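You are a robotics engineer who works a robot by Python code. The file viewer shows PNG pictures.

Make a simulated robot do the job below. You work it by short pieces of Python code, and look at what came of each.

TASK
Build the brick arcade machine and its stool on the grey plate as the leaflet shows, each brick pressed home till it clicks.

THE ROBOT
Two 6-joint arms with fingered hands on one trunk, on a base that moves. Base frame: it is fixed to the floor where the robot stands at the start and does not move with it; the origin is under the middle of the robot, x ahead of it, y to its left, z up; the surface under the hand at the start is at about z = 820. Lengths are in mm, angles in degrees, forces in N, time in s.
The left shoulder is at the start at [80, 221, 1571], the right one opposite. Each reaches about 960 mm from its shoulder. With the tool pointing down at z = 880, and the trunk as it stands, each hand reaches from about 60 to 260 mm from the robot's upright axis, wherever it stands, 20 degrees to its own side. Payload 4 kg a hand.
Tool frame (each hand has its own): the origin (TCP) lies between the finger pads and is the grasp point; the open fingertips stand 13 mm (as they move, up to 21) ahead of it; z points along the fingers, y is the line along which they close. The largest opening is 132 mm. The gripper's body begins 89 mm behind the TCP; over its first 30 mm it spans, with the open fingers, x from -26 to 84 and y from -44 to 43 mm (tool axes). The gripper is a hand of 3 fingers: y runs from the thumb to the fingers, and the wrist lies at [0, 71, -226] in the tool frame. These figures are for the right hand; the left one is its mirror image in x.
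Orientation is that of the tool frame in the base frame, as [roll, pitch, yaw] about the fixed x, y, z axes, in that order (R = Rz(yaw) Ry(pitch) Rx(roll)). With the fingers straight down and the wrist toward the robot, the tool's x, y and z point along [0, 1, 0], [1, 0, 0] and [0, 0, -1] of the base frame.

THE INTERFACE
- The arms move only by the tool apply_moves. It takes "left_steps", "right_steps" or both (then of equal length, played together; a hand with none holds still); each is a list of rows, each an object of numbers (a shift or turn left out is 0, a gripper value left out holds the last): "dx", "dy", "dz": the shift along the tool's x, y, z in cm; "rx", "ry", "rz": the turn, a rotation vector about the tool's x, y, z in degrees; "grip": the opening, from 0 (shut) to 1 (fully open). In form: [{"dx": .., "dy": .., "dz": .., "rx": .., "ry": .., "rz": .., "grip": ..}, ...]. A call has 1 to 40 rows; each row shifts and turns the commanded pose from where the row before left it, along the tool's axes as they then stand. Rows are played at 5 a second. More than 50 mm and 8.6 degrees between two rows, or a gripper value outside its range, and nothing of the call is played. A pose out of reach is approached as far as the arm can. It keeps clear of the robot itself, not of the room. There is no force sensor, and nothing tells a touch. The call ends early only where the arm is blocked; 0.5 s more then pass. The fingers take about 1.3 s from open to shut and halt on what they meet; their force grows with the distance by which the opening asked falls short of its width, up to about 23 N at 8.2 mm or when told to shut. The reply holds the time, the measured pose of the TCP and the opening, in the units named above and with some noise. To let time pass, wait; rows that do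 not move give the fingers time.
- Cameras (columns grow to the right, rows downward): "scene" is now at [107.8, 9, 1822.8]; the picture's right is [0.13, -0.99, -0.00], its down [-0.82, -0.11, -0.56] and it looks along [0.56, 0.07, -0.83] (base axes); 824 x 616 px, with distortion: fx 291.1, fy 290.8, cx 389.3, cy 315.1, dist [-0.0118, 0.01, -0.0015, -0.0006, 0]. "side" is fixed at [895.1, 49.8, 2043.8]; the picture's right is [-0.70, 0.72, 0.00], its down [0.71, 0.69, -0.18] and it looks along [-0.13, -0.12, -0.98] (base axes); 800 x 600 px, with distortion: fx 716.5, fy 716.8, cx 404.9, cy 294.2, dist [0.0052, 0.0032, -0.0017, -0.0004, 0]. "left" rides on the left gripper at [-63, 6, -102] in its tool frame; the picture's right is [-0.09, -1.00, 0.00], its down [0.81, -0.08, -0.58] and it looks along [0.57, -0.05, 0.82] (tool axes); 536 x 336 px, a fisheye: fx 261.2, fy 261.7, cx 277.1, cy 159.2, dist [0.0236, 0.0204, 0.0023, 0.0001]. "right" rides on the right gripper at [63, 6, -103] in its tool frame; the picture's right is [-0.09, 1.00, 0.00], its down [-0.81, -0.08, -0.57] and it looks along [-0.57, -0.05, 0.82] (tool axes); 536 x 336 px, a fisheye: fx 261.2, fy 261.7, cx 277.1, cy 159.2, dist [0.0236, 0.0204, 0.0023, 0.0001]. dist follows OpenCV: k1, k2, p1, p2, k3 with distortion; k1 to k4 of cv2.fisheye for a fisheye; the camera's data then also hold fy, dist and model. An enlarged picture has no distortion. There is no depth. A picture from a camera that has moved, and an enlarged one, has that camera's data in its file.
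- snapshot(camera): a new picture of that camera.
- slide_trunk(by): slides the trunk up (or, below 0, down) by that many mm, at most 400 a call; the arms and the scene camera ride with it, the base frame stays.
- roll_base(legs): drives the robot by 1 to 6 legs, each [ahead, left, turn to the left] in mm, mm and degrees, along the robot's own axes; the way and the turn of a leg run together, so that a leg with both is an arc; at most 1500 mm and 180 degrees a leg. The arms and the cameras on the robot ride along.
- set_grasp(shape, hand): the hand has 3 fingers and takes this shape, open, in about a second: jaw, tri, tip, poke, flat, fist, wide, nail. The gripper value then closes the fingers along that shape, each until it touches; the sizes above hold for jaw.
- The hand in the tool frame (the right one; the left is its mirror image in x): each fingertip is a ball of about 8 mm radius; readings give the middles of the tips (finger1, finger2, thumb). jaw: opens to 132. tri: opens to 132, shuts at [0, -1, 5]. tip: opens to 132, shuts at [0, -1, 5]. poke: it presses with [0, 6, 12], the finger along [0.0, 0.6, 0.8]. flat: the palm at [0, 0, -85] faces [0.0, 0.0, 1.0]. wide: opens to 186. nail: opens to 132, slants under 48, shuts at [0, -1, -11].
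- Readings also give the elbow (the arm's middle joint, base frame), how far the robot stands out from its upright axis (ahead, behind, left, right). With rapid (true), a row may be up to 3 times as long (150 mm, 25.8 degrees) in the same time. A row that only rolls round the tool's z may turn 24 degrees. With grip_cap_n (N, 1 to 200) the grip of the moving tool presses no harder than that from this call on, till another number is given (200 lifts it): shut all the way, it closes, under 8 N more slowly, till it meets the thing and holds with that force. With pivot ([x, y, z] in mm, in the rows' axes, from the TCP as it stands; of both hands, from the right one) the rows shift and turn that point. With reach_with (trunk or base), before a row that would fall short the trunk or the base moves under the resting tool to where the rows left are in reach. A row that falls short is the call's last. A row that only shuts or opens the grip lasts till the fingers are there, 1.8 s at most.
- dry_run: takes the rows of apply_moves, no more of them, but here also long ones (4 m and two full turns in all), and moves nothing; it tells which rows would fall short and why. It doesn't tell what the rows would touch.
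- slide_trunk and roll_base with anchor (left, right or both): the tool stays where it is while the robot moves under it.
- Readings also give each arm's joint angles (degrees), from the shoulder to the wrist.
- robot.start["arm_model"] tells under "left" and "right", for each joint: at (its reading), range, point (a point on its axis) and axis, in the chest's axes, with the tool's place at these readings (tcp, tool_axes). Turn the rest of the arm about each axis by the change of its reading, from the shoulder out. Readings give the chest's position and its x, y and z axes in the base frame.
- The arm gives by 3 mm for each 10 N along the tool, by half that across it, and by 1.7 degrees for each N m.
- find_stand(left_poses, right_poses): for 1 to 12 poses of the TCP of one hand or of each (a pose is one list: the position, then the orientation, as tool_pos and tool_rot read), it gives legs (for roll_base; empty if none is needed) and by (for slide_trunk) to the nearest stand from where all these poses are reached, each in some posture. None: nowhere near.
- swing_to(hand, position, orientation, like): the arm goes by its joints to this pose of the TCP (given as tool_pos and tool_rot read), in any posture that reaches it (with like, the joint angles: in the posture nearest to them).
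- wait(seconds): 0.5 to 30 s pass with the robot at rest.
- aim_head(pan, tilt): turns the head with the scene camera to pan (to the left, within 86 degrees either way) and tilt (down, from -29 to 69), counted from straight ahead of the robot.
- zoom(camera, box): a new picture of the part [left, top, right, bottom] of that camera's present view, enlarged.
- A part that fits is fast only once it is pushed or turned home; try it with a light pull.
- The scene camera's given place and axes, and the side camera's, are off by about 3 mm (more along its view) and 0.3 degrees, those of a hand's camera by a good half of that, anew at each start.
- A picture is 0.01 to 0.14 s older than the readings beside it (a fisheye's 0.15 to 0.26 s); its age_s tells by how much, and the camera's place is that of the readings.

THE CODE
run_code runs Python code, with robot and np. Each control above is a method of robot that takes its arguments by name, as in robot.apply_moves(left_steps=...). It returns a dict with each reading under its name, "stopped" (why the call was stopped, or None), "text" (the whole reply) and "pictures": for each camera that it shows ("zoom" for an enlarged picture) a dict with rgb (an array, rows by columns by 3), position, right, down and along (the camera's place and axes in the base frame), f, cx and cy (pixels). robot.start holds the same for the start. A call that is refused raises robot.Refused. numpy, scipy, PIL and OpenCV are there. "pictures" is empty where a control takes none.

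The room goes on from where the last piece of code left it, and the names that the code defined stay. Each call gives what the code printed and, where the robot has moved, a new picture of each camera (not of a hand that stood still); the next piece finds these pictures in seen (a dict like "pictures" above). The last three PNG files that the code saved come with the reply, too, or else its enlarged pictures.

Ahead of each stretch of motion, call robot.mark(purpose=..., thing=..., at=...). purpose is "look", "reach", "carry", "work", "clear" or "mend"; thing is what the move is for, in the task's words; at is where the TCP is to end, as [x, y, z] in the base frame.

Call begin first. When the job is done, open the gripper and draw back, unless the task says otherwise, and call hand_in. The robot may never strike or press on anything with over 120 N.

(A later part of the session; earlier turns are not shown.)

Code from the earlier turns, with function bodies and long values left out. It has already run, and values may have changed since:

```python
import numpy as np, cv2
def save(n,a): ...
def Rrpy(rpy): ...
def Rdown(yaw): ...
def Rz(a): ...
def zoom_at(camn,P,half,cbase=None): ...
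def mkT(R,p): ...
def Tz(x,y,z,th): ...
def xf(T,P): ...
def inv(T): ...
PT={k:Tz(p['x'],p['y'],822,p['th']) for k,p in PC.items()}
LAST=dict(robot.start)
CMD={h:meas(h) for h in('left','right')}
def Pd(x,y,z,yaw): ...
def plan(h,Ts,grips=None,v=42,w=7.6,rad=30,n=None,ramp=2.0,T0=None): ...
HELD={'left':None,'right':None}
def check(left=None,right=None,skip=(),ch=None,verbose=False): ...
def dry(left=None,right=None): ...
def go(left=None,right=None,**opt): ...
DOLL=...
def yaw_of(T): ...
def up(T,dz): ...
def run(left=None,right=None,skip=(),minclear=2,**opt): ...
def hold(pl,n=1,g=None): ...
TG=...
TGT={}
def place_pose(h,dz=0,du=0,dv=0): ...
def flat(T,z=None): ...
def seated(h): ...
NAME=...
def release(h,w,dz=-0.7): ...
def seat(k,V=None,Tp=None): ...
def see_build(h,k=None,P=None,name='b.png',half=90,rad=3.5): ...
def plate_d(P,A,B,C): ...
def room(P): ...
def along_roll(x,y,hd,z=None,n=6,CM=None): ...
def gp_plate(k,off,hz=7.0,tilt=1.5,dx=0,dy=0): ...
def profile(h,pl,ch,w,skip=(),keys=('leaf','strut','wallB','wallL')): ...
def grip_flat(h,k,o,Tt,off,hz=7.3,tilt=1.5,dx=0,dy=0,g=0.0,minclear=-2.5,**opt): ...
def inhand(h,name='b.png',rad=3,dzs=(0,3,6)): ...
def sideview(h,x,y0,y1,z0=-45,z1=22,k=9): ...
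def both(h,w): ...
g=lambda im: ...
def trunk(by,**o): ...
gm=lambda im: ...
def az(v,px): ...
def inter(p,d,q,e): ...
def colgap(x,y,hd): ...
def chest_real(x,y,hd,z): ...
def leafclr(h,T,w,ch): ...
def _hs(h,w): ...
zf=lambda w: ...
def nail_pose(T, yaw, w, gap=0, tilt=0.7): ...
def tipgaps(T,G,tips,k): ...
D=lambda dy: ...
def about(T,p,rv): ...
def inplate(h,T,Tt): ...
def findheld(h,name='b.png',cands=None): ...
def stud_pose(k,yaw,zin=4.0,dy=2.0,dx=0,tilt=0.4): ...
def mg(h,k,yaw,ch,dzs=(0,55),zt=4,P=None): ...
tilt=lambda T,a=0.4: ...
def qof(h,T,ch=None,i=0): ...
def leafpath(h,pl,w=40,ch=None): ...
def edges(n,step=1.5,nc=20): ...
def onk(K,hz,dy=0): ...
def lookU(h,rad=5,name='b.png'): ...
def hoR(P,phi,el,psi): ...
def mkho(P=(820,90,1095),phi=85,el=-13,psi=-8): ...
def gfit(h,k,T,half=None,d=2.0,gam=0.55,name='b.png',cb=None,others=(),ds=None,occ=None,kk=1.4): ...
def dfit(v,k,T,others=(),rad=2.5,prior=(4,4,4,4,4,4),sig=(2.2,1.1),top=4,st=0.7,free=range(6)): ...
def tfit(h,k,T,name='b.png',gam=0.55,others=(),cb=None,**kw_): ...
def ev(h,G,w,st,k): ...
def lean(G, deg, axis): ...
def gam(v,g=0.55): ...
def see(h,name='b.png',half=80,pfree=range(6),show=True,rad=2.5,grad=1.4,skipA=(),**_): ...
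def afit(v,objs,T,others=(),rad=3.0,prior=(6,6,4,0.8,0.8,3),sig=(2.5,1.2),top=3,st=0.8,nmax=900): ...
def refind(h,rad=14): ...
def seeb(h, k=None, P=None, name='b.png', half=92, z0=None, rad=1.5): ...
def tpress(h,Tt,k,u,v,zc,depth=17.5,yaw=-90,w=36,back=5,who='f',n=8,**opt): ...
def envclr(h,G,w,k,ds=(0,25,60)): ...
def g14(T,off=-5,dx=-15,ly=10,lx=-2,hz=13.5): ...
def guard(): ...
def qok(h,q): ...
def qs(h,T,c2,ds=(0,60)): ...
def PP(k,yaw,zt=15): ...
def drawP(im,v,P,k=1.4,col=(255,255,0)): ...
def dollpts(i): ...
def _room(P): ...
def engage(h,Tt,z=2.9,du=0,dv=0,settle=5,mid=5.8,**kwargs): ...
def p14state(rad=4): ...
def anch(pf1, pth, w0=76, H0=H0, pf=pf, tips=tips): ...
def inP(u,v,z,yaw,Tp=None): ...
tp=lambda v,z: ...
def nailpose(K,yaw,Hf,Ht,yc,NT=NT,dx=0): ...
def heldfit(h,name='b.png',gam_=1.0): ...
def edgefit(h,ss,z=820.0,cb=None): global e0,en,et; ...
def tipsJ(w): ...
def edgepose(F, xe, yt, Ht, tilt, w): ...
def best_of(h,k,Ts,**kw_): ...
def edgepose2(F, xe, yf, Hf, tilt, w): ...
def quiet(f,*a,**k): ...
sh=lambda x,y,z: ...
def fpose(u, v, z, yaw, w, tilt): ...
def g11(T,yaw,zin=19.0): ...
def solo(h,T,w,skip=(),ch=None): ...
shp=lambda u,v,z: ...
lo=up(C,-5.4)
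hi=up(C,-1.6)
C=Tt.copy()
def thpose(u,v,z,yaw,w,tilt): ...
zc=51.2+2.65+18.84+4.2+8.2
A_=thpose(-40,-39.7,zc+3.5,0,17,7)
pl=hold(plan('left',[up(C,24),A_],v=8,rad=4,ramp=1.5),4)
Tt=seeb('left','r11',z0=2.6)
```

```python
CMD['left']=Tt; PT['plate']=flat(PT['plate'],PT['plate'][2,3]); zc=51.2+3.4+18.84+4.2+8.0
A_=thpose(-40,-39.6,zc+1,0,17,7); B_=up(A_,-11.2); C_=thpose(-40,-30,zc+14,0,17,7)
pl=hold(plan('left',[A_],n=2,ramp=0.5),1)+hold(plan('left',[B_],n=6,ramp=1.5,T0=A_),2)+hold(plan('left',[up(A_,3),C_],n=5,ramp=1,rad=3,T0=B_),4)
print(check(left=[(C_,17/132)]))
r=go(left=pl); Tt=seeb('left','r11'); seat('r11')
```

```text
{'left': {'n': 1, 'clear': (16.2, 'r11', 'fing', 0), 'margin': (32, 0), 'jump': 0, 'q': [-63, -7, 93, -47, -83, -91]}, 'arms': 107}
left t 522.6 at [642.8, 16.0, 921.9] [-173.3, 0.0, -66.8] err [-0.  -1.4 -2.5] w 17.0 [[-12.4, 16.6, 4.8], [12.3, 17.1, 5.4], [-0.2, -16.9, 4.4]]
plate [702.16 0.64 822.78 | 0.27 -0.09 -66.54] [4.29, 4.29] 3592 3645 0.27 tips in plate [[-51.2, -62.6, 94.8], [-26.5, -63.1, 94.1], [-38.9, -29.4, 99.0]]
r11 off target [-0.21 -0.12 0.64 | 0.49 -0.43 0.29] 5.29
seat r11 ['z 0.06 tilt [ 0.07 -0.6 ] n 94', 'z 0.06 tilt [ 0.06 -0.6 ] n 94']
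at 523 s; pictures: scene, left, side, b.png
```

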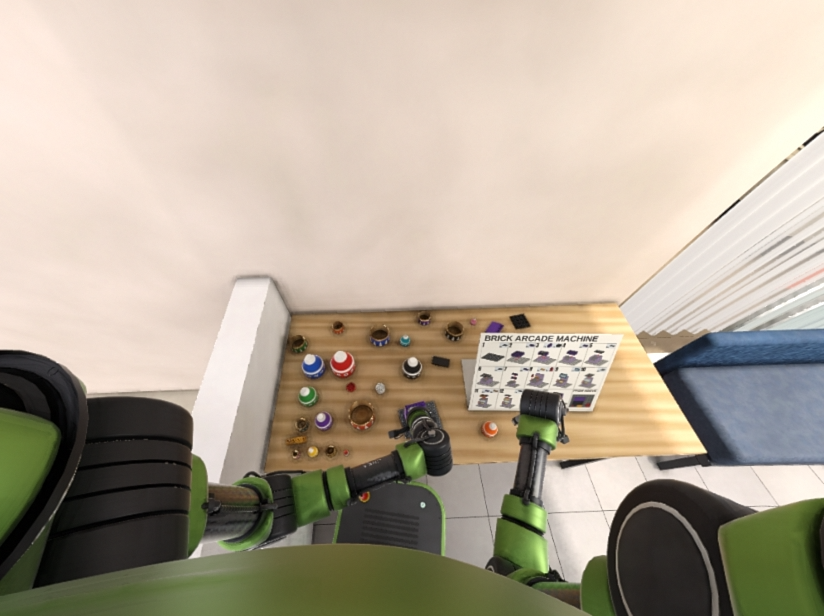

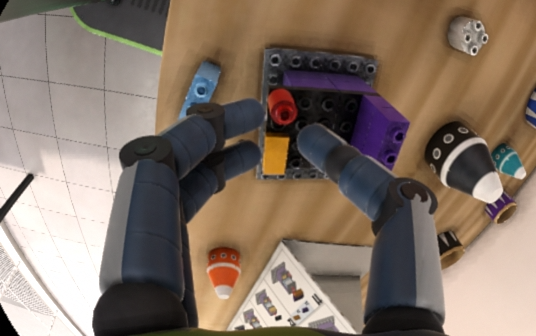

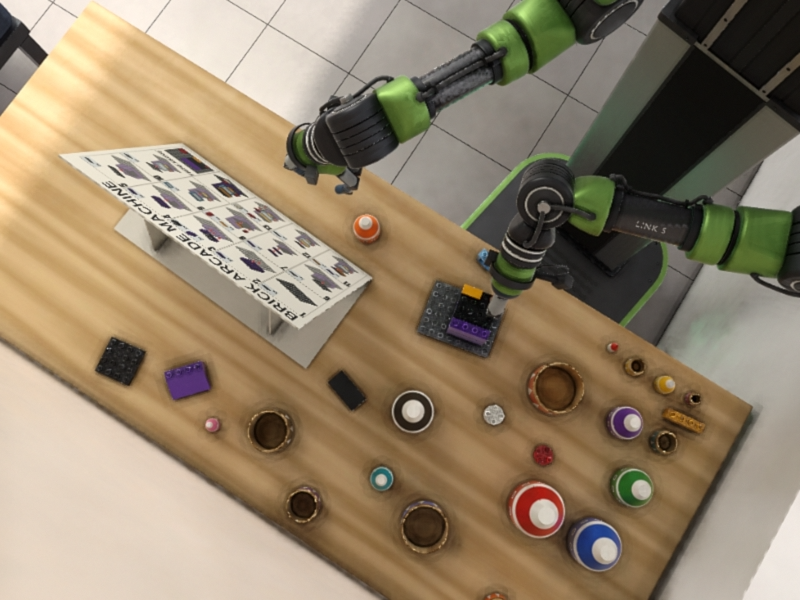

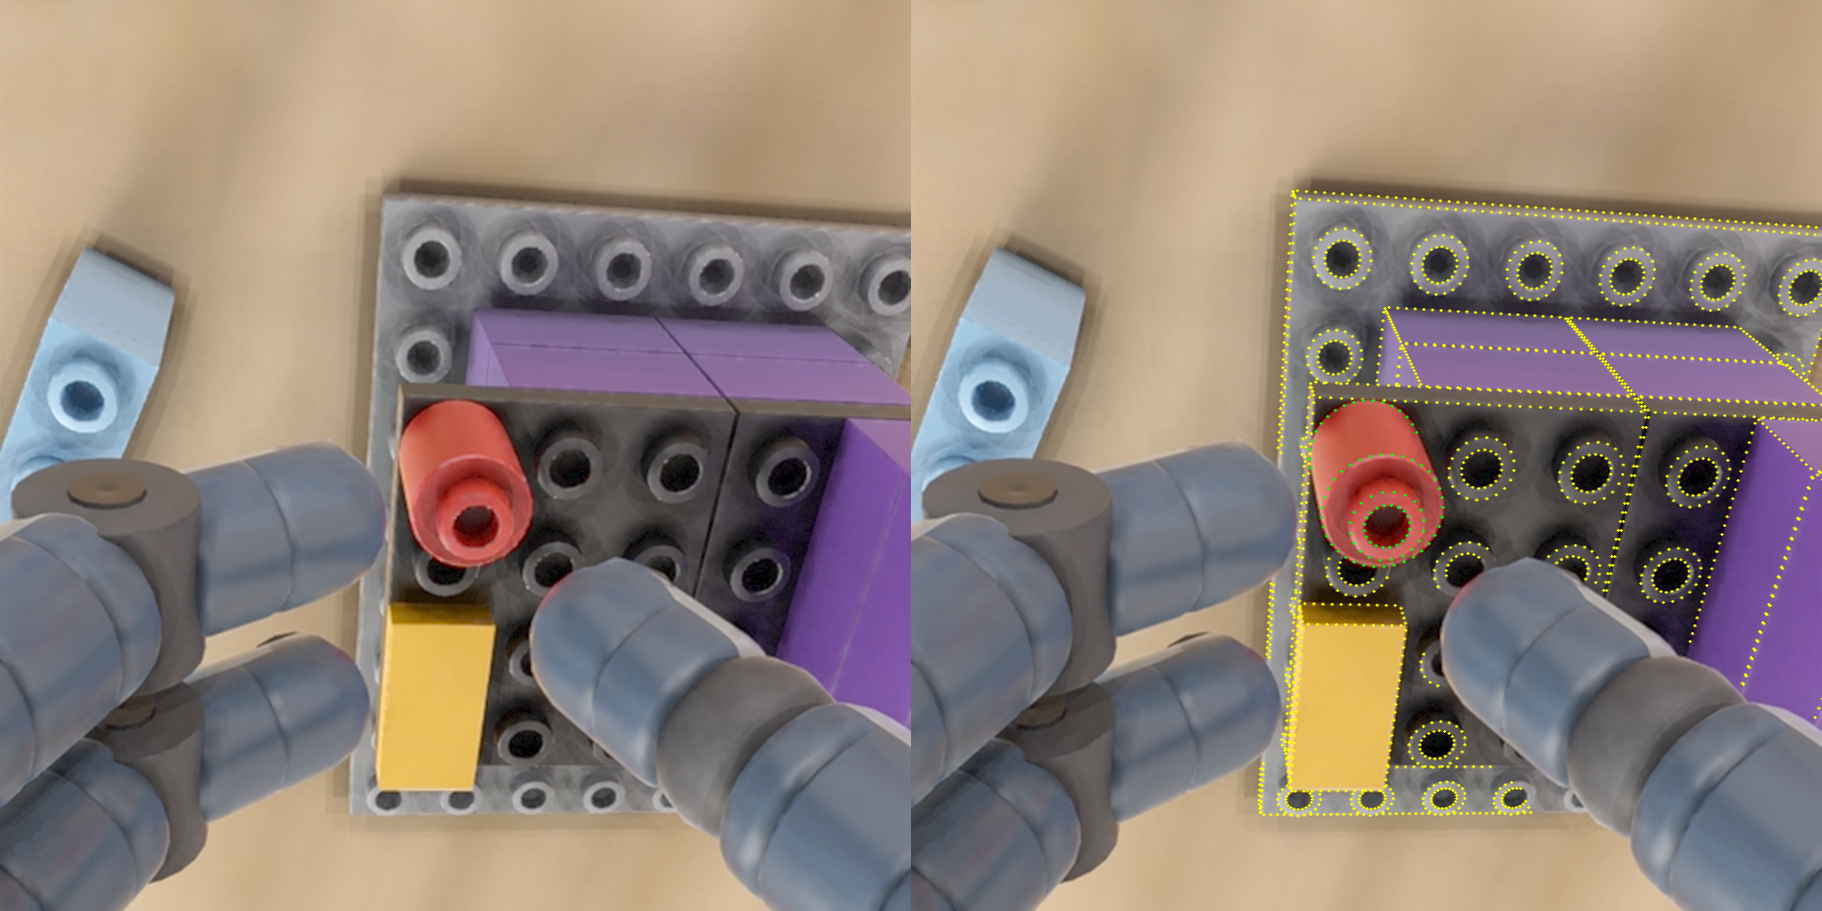

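```python
c=xf(PT['win'],[0,0,20])
a=zoom_at('scene',c,22)['rgb']; b=zoom_at('side',c,36)['rgb']
save('a.png',np.hstack([a[:600,:800],b[:600,:800]]))
z=robot.zoom(camera='right',box=[0,60,400,336])['pictures']['zoom']['rgb']; save('b.png',cv2.resize(z[::-1,::-1],None,fx=2,fy=2,interpolation=cv2.INTER_CUBIC))
z1=robot.zoom(camera='right',box=[0,200,150,336])['pictures']['zoom']['rgb']; z2=robot.zoom(camera='right',box=[40,90,170,220])['pictures']['zoom']['rgb']
save('c.png',np.hstack([z1[::-1,::-1][:480],z2[::-1,::-1][:480]]))
```

```text
at 523 s; pictures: a.png, b.png, c.png
```

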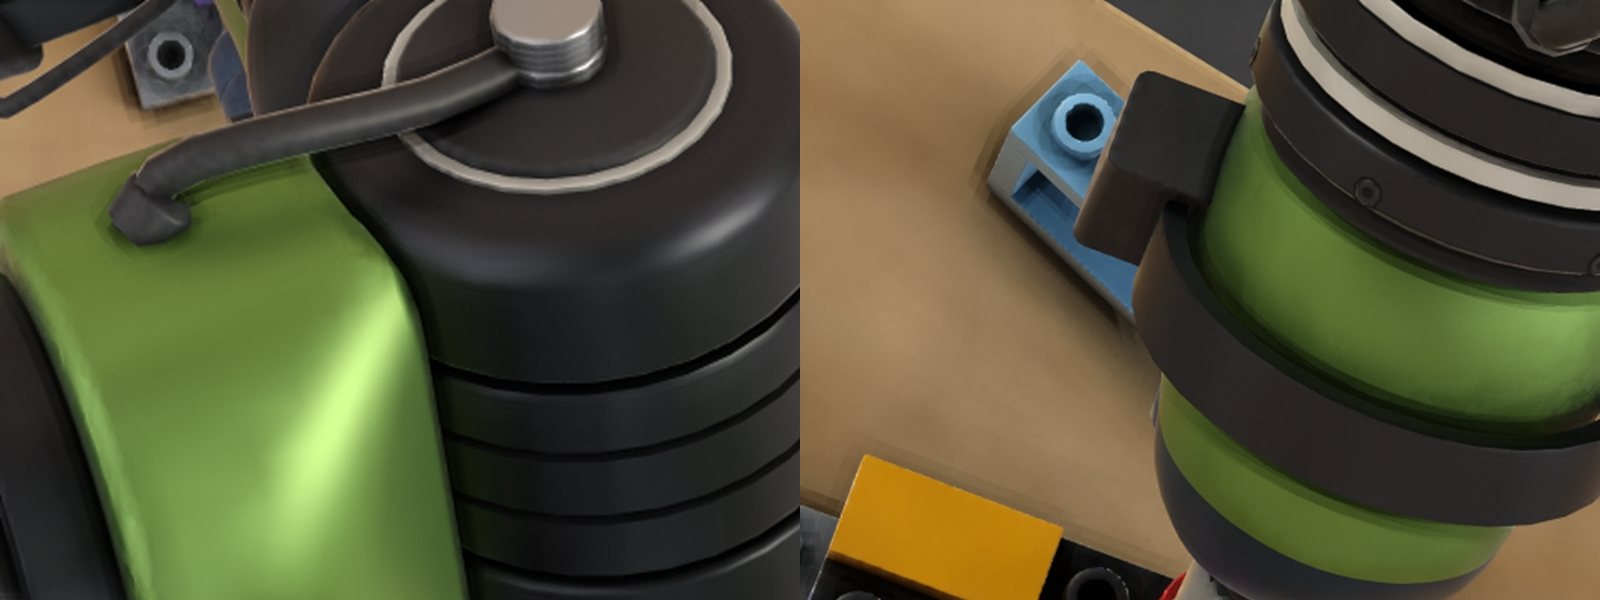

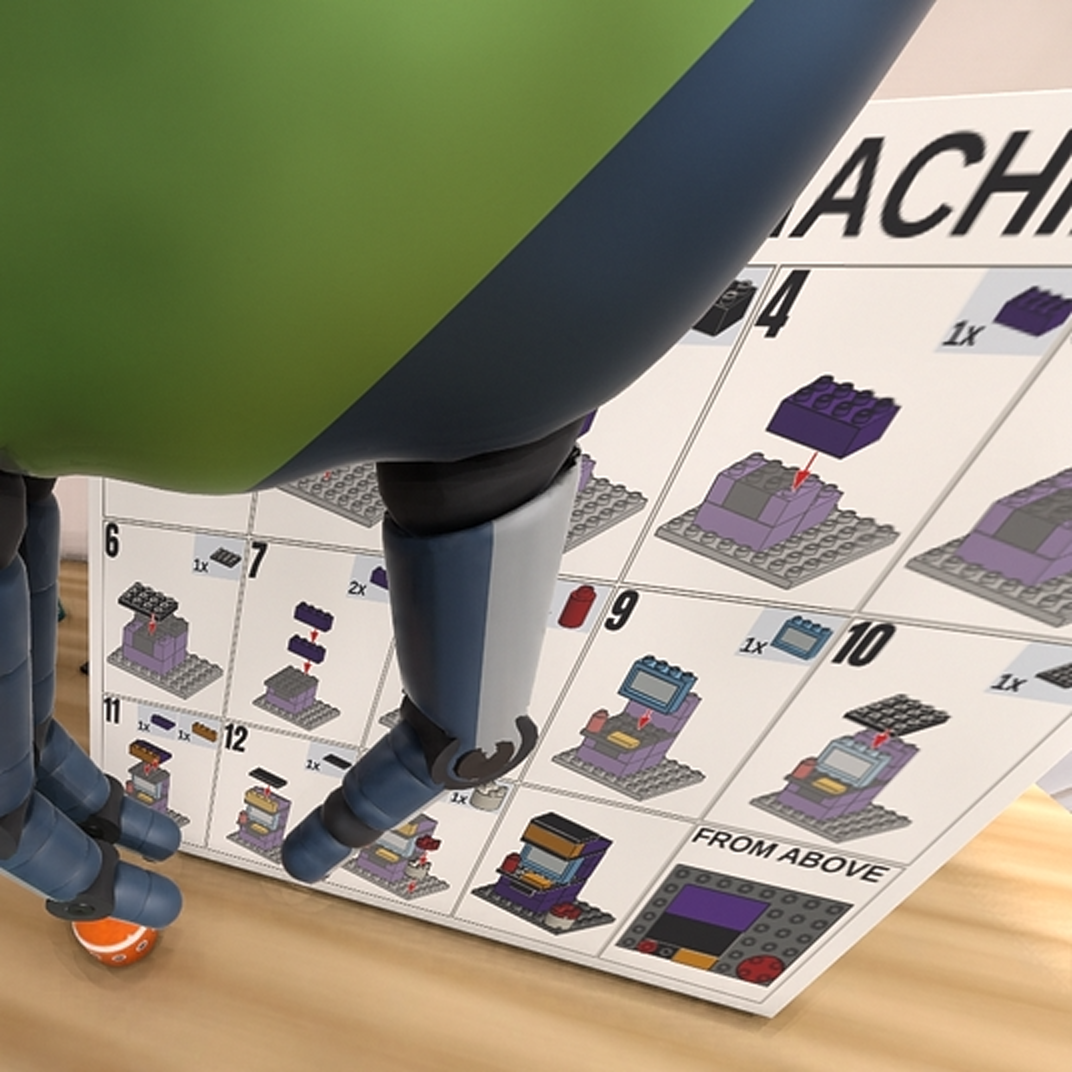

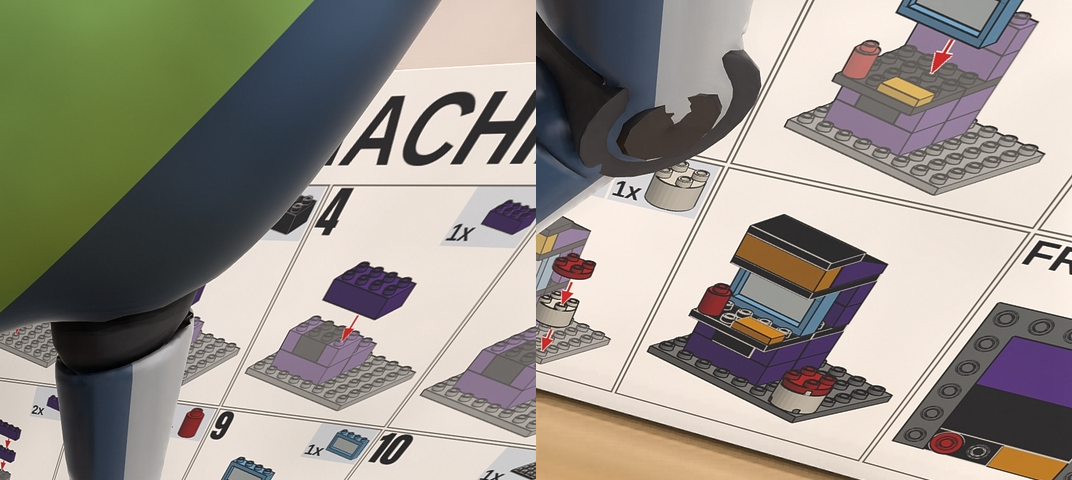

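```python
PT['plate']=flat(PT['plate'],822); K=PT['win']; S_=PT['plate']@Tz(*TG['win'])
def gL(T,dyaw,zin=34.0,yc=0.0): return Pd(T[0,3],T[1,3],T[2,3]+zin,yaw_of(T)+dyaw)@mkT(np.eye(3),[0,-yc,0])
for h in('left','right'):
    for dy in(-90,90): print(h,dy,solo(h,gL(K,dy),76,('win',)),'|',solo(h,up(gL(K,dy),70),64,('win',)),'|',solo(h,gL(S_,dy),70,('win',)),solo(h,up(gL(S_,dy),35),64,('win',))[1:])
print({k:np.round(v,0).tolist() if not isinstance(v,dict) else v for k,v in (DOLL.items() if isinstance(DOLL,dict) else enumerate(DOLL))})
print(LAST['right_joint angles'],LAST['left_joint angles'])
```

```text
left -90 ((17.5, 'k34', 'fing'), 53, [-48, -9, 85, 36, -51, 119]) | ((32.7, 'r11', 'fing'), 46, [-48, -12, 99, 31, -60, 126]) | ((8.3, 'p14L', 'fing'), 33, [-37, -7, 92, 25, -52, 139]) (30, [-37, -8, 99, 23, -57, 142])
left 90 ((28.6, 'k34', 'fing'), 7, [-62, 9, 65, -20, -108, -31]) | ((41.6, 'r11', 'fing'), -6, [-62, 5, 81, -22, -121, -36]) | ((8.3, 'p14L', 'fing'), -3, [-46, 13, 68, -16, -118, -25]) (-9, [-46, 12, 76, -17, -124, -27])
right -90 ((17.5, 'k34', 'fing'), 8, [-47, -10, 86, -26, -107, -41]) | ((32.7, 'r11', 'fing'), -2, [-47, -13, 100, -28, -117, -47]) | ((8.3, 'p14L', 'fing'), 16, [-43, -3, 88, -38, -99, -70]) (11, [-43, -4, 94, -38, -104, -74])
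right 90 ((28.6, 'k34', 'fing'), 43, [-21, -23, 96, 42, -62, 97]) | ((41.6, 'r11', 'fing'), 37, [-21, -26, 110, 39, -70, 105]) | ((8.3, 'p14L', 'fing'), 28, [-20, -7, 91, 40, -87, 85]) (23, [-20, -7, 98, 40, -92, 89])
{0: [873, 49, 34, 98, 1], 1: [985, 87, 19, 60, 1], 2: [705, -224, 25, 66, 1], 3: [1118, -173, 12, 43, 1], 4: [821.0, 403.0, 38.0, 97.0, 1.0], 5: [846.0, 299.0, 42.0, 107.0, 1.0], 6: [710.0, 389.0, 30.0, 78.0, 1.0], 7: [639.0, 314.0, 26.0, 68.0, 1.0], 8: [560.0, 216.0, 7.0, 34.0, 1.0], 9: [680, 193, 42, 44, 0], 10: [618.0, 383.0, 18.0, 23.0, 0.0], 11: [990, 185, 39, 42, 0], 12: [1100, 24, 27, 34, 0], 13: [1056, -98, 35, 38, 0], 14: [558.0, 267.0, 14.0, 20.0, 0.0], 15: [547.0, 321.0, 15.0, 45.0, 1.0], 16: [531.0, 370.0, 10.0, 18.0, 0.0]}
[16.2, -17.3, 0.0, 109.2, -29.9, -63.8, -129.9] [-63.6, -7.4, 0.0, 93.3, -47.0, -83.5, -90.5]
at 523 s; pictures: none, as the robot has not moved
```

```python
G=gL(K,-90,33.5); Hv=up(G,30); CR=CMD['right']; CL=CMD['left']
PL=Pd(600,290,1000,-72); pL=plan('left',[up(CL,30),Pd(625,130,985,-70),PL],[None,None,24/132],v=32,rad=30,ramp=2.5)
M1=Pd(640,-170,950,-155); M2=lean(Pd(604,-45,925,-176),8,[1,-1,0])
pR=plan('right',[M1,M2,Hv],[60/132,78/132,78/132],v=26,rad=25,ramp=2.5); pR=[(CR,None)]*3+pR
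n=max(len(pL),len(pR))+5; pL=hold(pL,n-len(pL)); pR=hold(pR,n-len(pR))
c=check(pL,pR); print(c,dry(pL,pR))
```

```text
{'left': {'n': 23, 'clear': (23.3, 'r11', 'fing', 0), 'margin': (14, 11), 'jump': 12, 'q': [-1, -39, 129, -14, -52, -158]}, 'right': {'n': 23, 'clear': (16.3, 'win', 'fing', 17), 'margin': (4, 16), 'jump': 9, 'q': [-47, -11, 92, -27, -111, -43]}, 'arms': 100} ['every row is in reach']
at 523 s; pictures: scene, side
```

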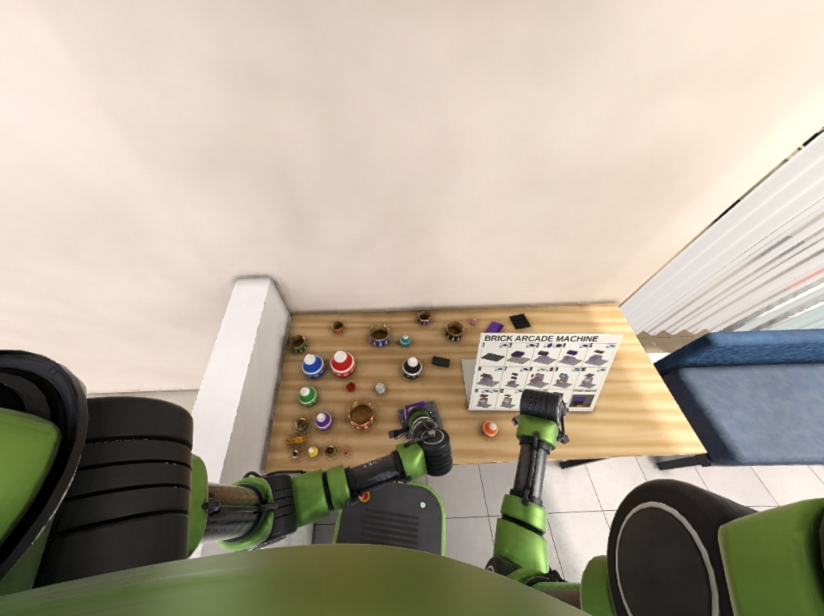

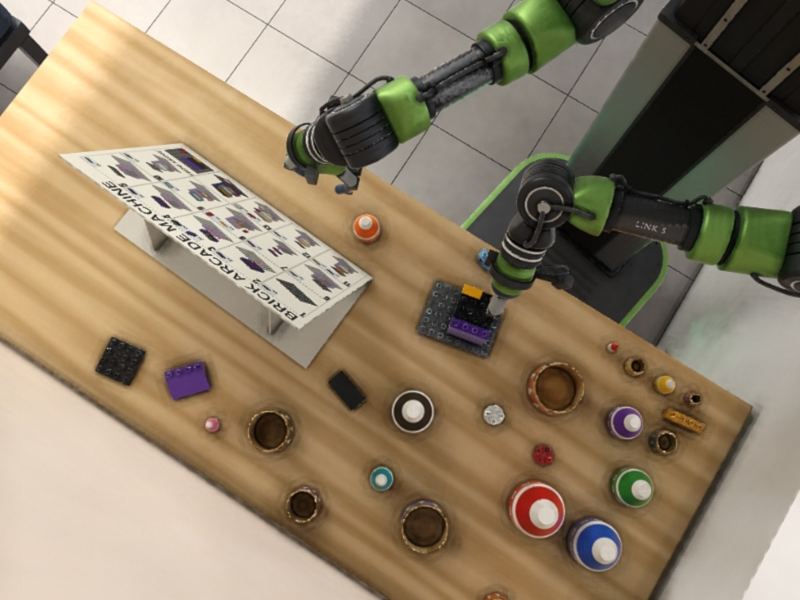

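```python
PL=Pd(680,270,1000,-62); pL=plan('left',[up(CL,30),Pd(645,120,990,-66),PL],[None,None,24/132],v=32,rad=30,ramp=2.5); pL=hold(pL,n-len(pL))
robot.mark(purpose='reach',thing=NAME['win'],at=G[:3,3].round().tolist())
r=run(left=pL,right=pR); o,Tt=tfit('right','win',PT['win'],rad=5,gam=1.0,prior=(4,4,3,0.5,0.5,4))
```

```text
{'left': {'n': 23, 'clear': (23.0, 'r11', 'fing', 0), 'margin': (26, 8), 'jump': 7, 'q': [-9, -24, 121, -25, -65, -140]}, 'right': {'n': 23, 'clear': (16.3, 'win', 'fing', 17), 'margin': (4, 16), 'jump': 9, 'q': [-47, -11, 92, -27, -111, -43]}, 'arms': 97} 
left t 527.3 at [679.1, 272.0, 999.6] [179.9, 0.1, -62.0] err [-0.9  2.  -0.4] w 23.5 [[-12.1, 20.0, 5.4], [12.4, 19.2, 5.1], [0.3, -21.1, 3.7]]
right t 527.3 at [598.3, -22.3, 885.9] [-179.8, -0.1, 179.5] err [-2.  -0.8  0.4] w 77.7 [[12.1, 46.0, 4.8], [-12.0, 45.9, 5.3], [0.1, -47.5, 5.1]]
win [np.float64(5.17), np.float64(5.17), np.float64(5.17), np.float64(5.17)] in tool [-1.22 0.59 64.64 | -179.77 -0.23 -89.98] world [600.23 -21.06 822.14 | 0.18 -0.01 -90.52]
[[-45.6, -13.1, 59.7], [-45.5, 11.0, 59.1], [47.9, -1.1, 59.7]]
at 527 s; pictures: scene, right, left, side, b.png
```

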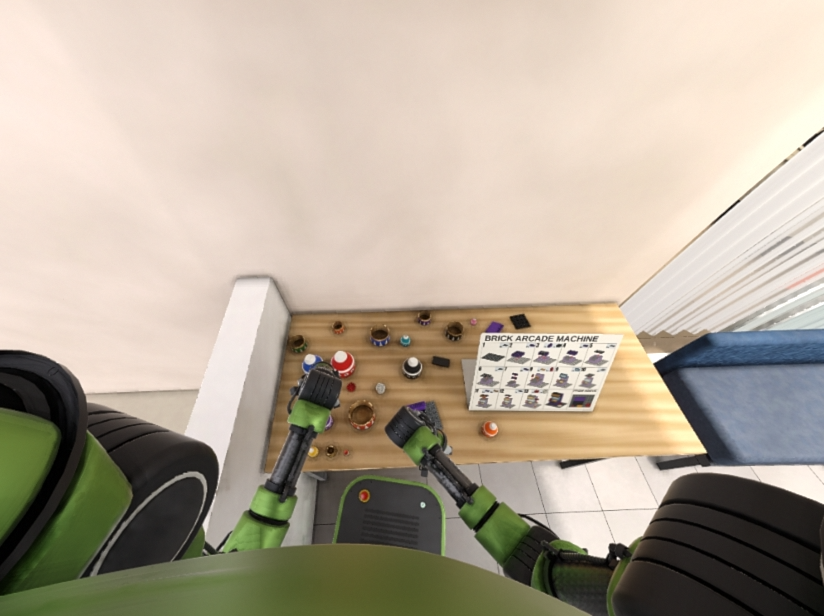

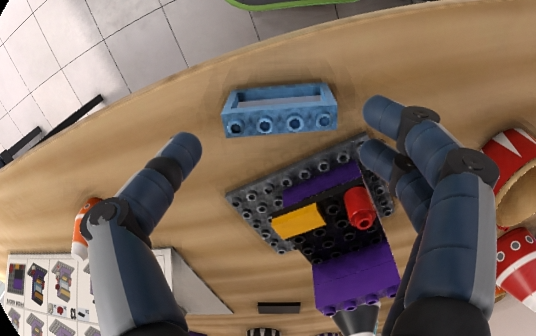

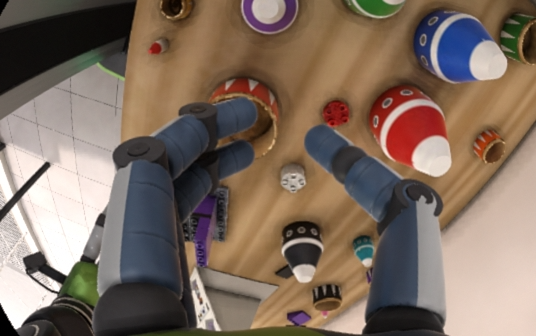

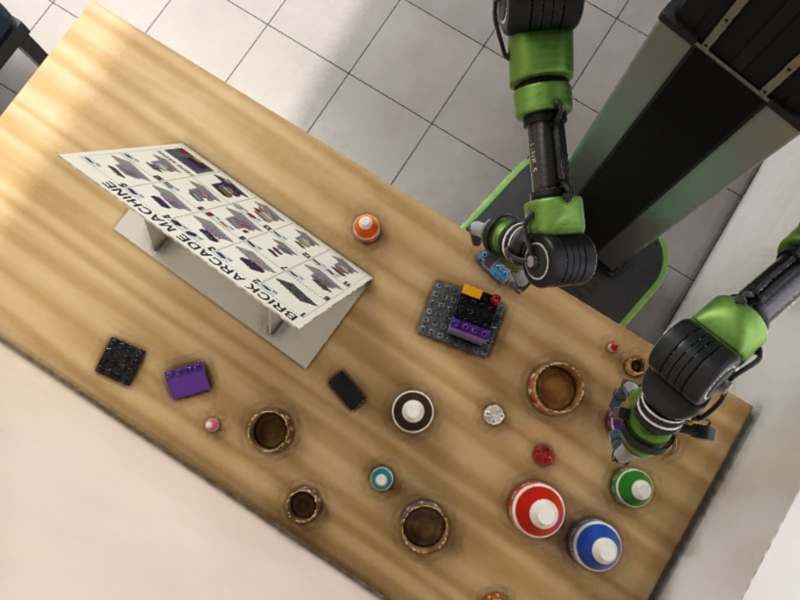

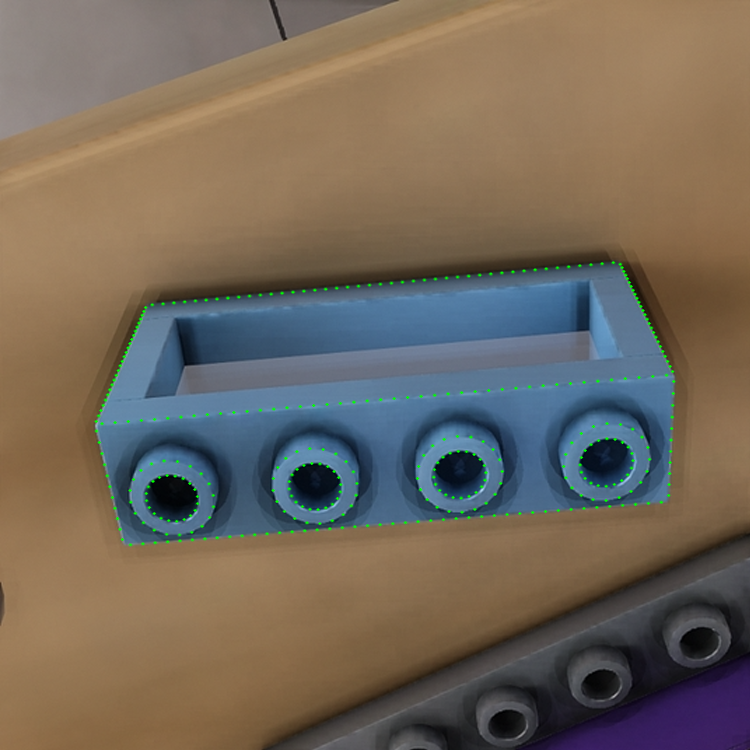

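```python
PT['win']=K=flat(o['T'],o['T'][2,3]); CMD['right']=Tt; G=gL(K,-90,32.0,yc=0.9)
pl=hold(plan('right',[G],[68/132],v=10,ramp=1.5),3)+[(G,55.5/132),(G,None),(G,None)]
r=go(right=pl,grip_cap_n=7); o,Tt=tfit('right','win',K,rad=2.8,gam=1.0,prior=(4,4,3,2,2,3))
```

```text
right t 530.1 at [599.1, -24.1, 853.6] [-179.8, -0.1, 179.5] err [-1.1 -2.1 -0.5] w 58.2 [[11.9, 37.3, 4.7], [-12.3, 38.2, 4.4], [-0.1, -38.0, 3.5]]
win [np.float64(5.1), np.float64(5.1), np.float64(5.1), np.float64(5.1)] in tool [0.12 1.36 30.45 | 179.90 0.05 -89.85] world [600.70 -21.66 822.02 | -0.24 -0.28 -90.70]
[[-35.9, -11.9, 25.8], [-36.8, 12.3, 26.1], [39.4, 0.3, 26.9]]
at 530 s; pictures: scene, right, side, b.png
```

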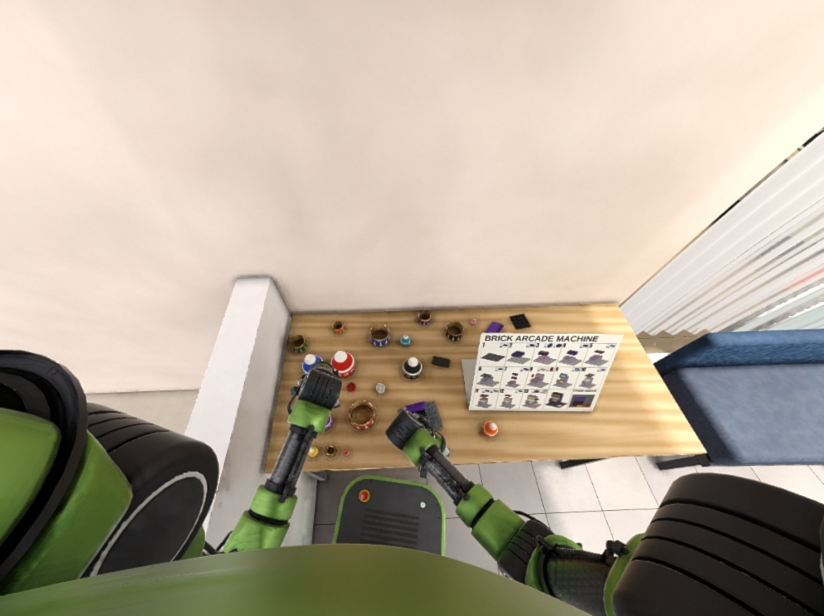

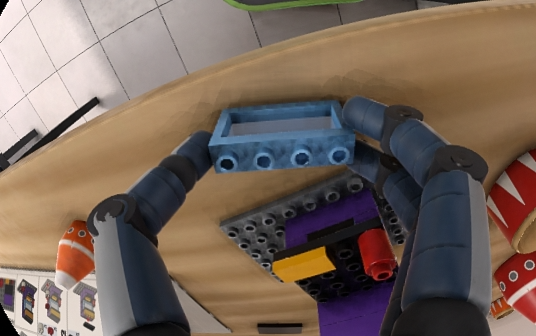

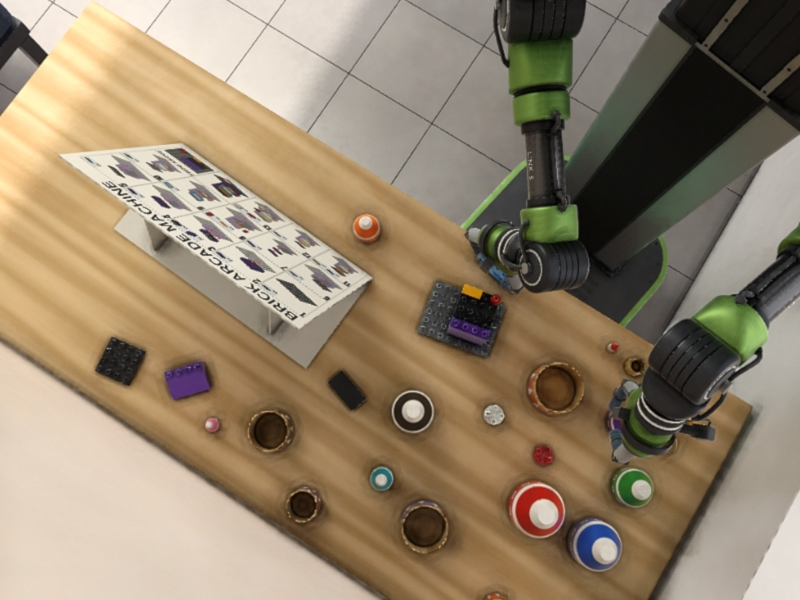

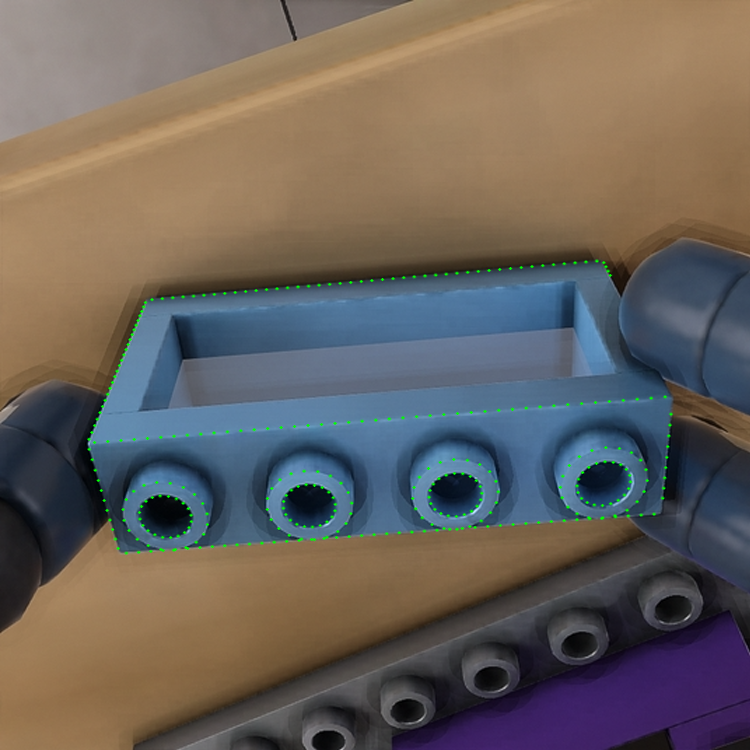

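```python
HELD['right']=('win',inv(Tt)@o['T']); CMD['right']=Tt; TGT['win']=Tz(*TG['win']); C=Tt.copy()
H=place_pose('right',9); M2=place_pose('right',36,0,-8); M1=place_pose('right',30,4,-72); M1[:3,:3]=Rz(np.radians(-3))@M1[:3,:3]
pl=hold(plan('right',[up(C,16),M1,M2,H],v=17,rad=14,ramp=2.5),5)
print([check(right=[p])['right']['clear'][:2] for p in pl[:-5]])
robot.mark(purpose='carry',thing=NAME['win'],at=place_pose('right',0)[:3,3].round().tolist())
r=run(right=pl,minclear=2); Tt=see('right',rad=3.5,half=90,grad=2.1)
```

```text
[(15.9, 'k34'), (16.9, 'k34'), (17.8, 'r11'), (16.7, 'r11'), (18.2, 'r11'), (24.0, 'r11'), (18.2, 'r11'), (9.9, 'r11'), (11.0, 'r11'), (13.9, 'r11'), (10.4, 'p14L'), (5.5, 'p14L'), (4.6, 'p14L')]
{'right': {'n': 18, 'clear': (4.6, 'p14L', 'fing', 12), 'margin': (7, 1), 'jump': 6, 'q': [-43, -3, 89, -38, -99, -71]}, 'arms': 52} 
right t 533.8 at [688.0, 10.7, 914.1] [179.8, 0.5, -156.8] err [-1.1 -0.2  1.5] w 57.7 [[11.9, 35.3, 3.9], [-12.3, 38.2, 4.4], [-0.1, -38.0, 3.5]]
off target [0.61 0.66 9.32 | -1.05 0.06 -0.64] | in hand [0.57 1.34 30.56 | 178.63 0.09 -89.58] | plate [701.93 -0.00 822.08 | 0.25 -0.04 -66.58]
   tool [689.62 9.96 913.13 | 179.90 0.57 -156.79] cmd [689.06 10.88 912.65 | 179.95 0.10 -156.39] score 5.92 n 2517 2563 0.25 tips [[-33.8, -12.2, 26.4], [-36.9, 12.0, 26.5], [39.4, 0.3, 27.0]]
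at 534 s; pictures: scene, right, side, b.png
```

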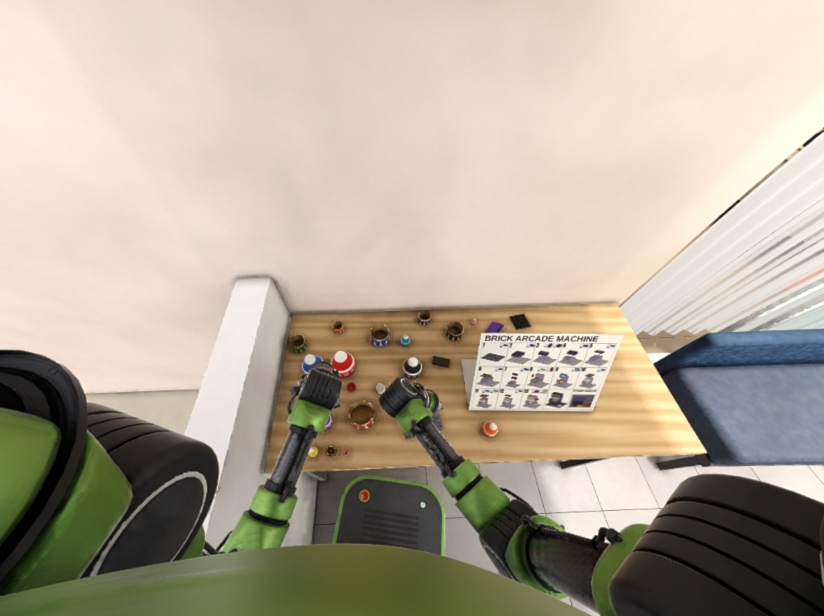

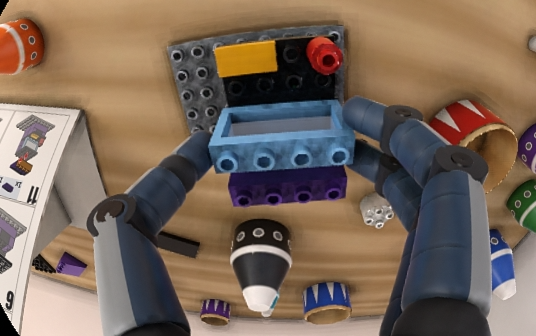

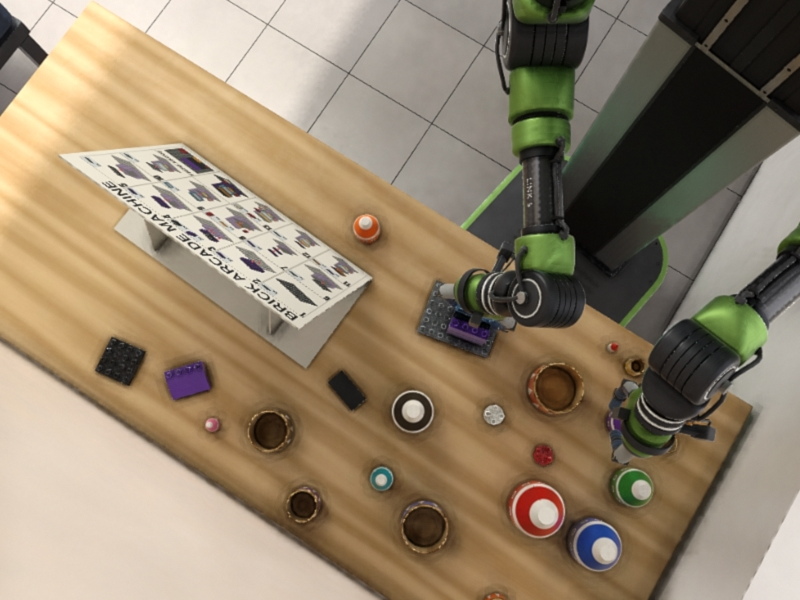

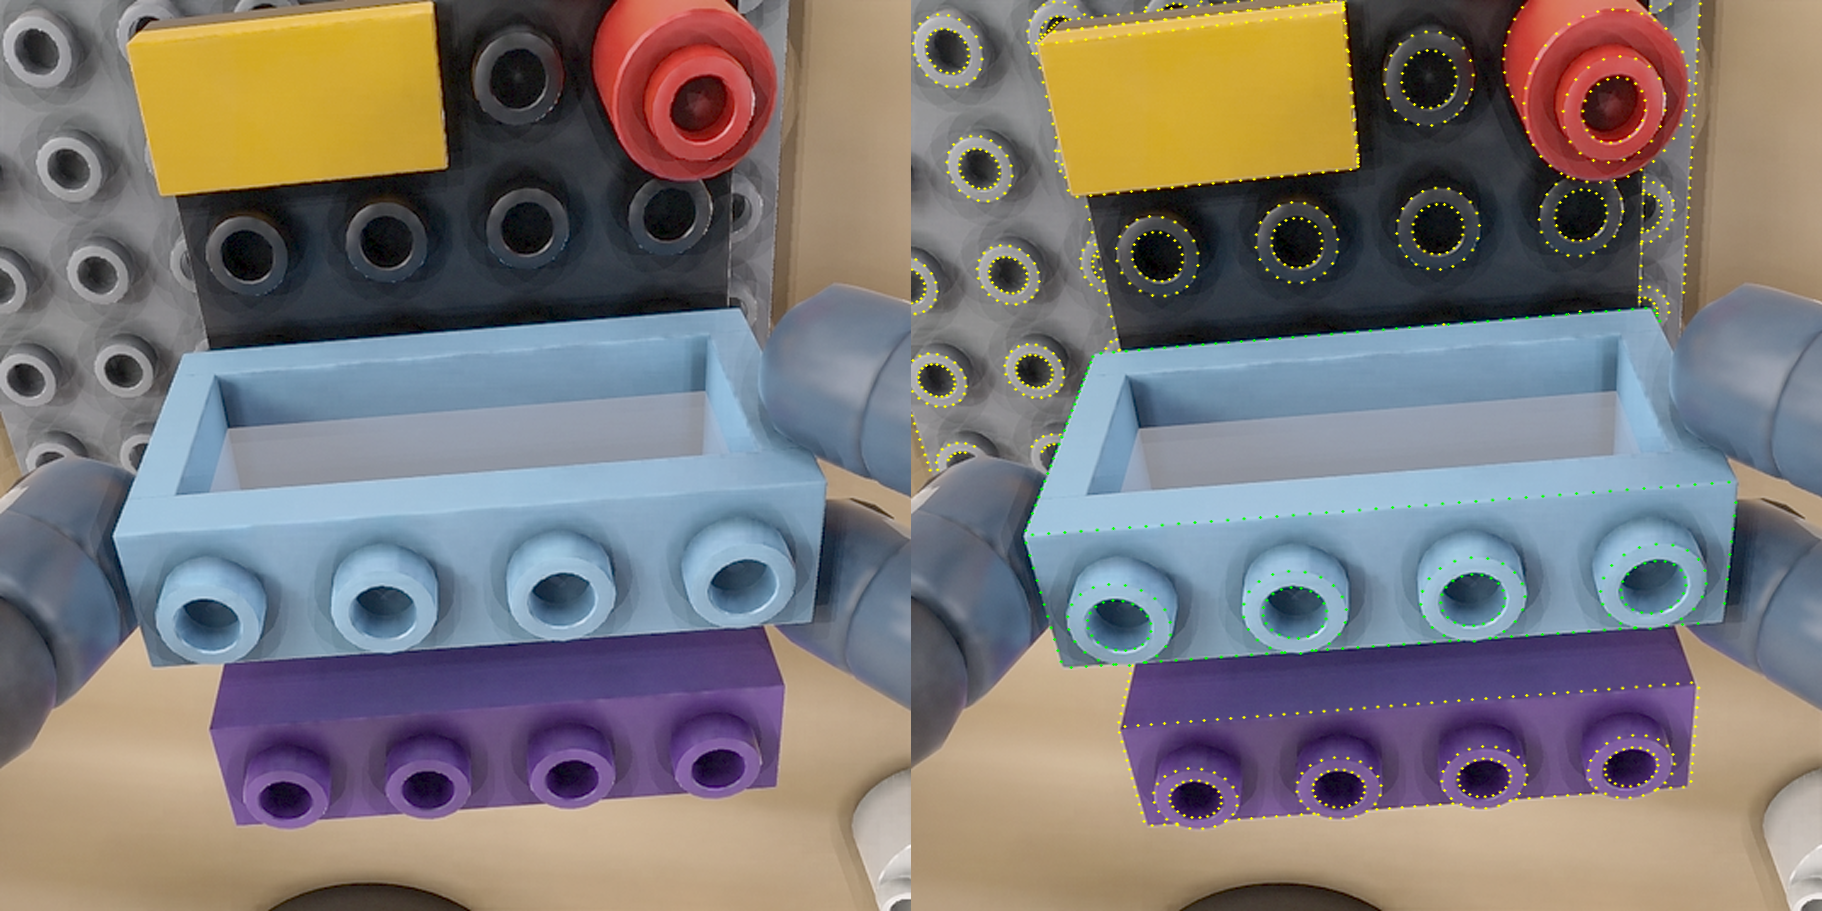

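```python
Tt=engage('right',Tt,z=2.5,settle=4,mid=5.8,rad=1.5,half=90,grad=1.4)
```

```text
right t 535.5 at [686.4, 10.6, 907.1] [-179.9, 1.5, -155.9] err [-1.9  0.5  0.8] w 57.7 [[11.9, 35.3, 3.9], [-12.3, 38.2, 4.4], [-0.1, -38.0, 3.5]]
off target [-0.13 -0.02 3.41 | 0.23 -0.28 0.14] | in hand [0.36 1.22 30.43 | 178.96 0.14 -89.46] | plate [700.92 0.21 822.72 | 0.18 0.01 -66.60]
   tool [687.09 10.54 907.75 | -179.86 1.45 -155.91] cmd [688.28 10.08 906.30 | 179.96 1.62 -156.16] score 5.89 n 2524 2560 0.25 tips [[-33.9, -12.3, 26.4], [-37.0, 11.8, 26.3], [39.3, 0.3, 26.8]]
at 536 s; pictures: scene, right, side, b.png
```

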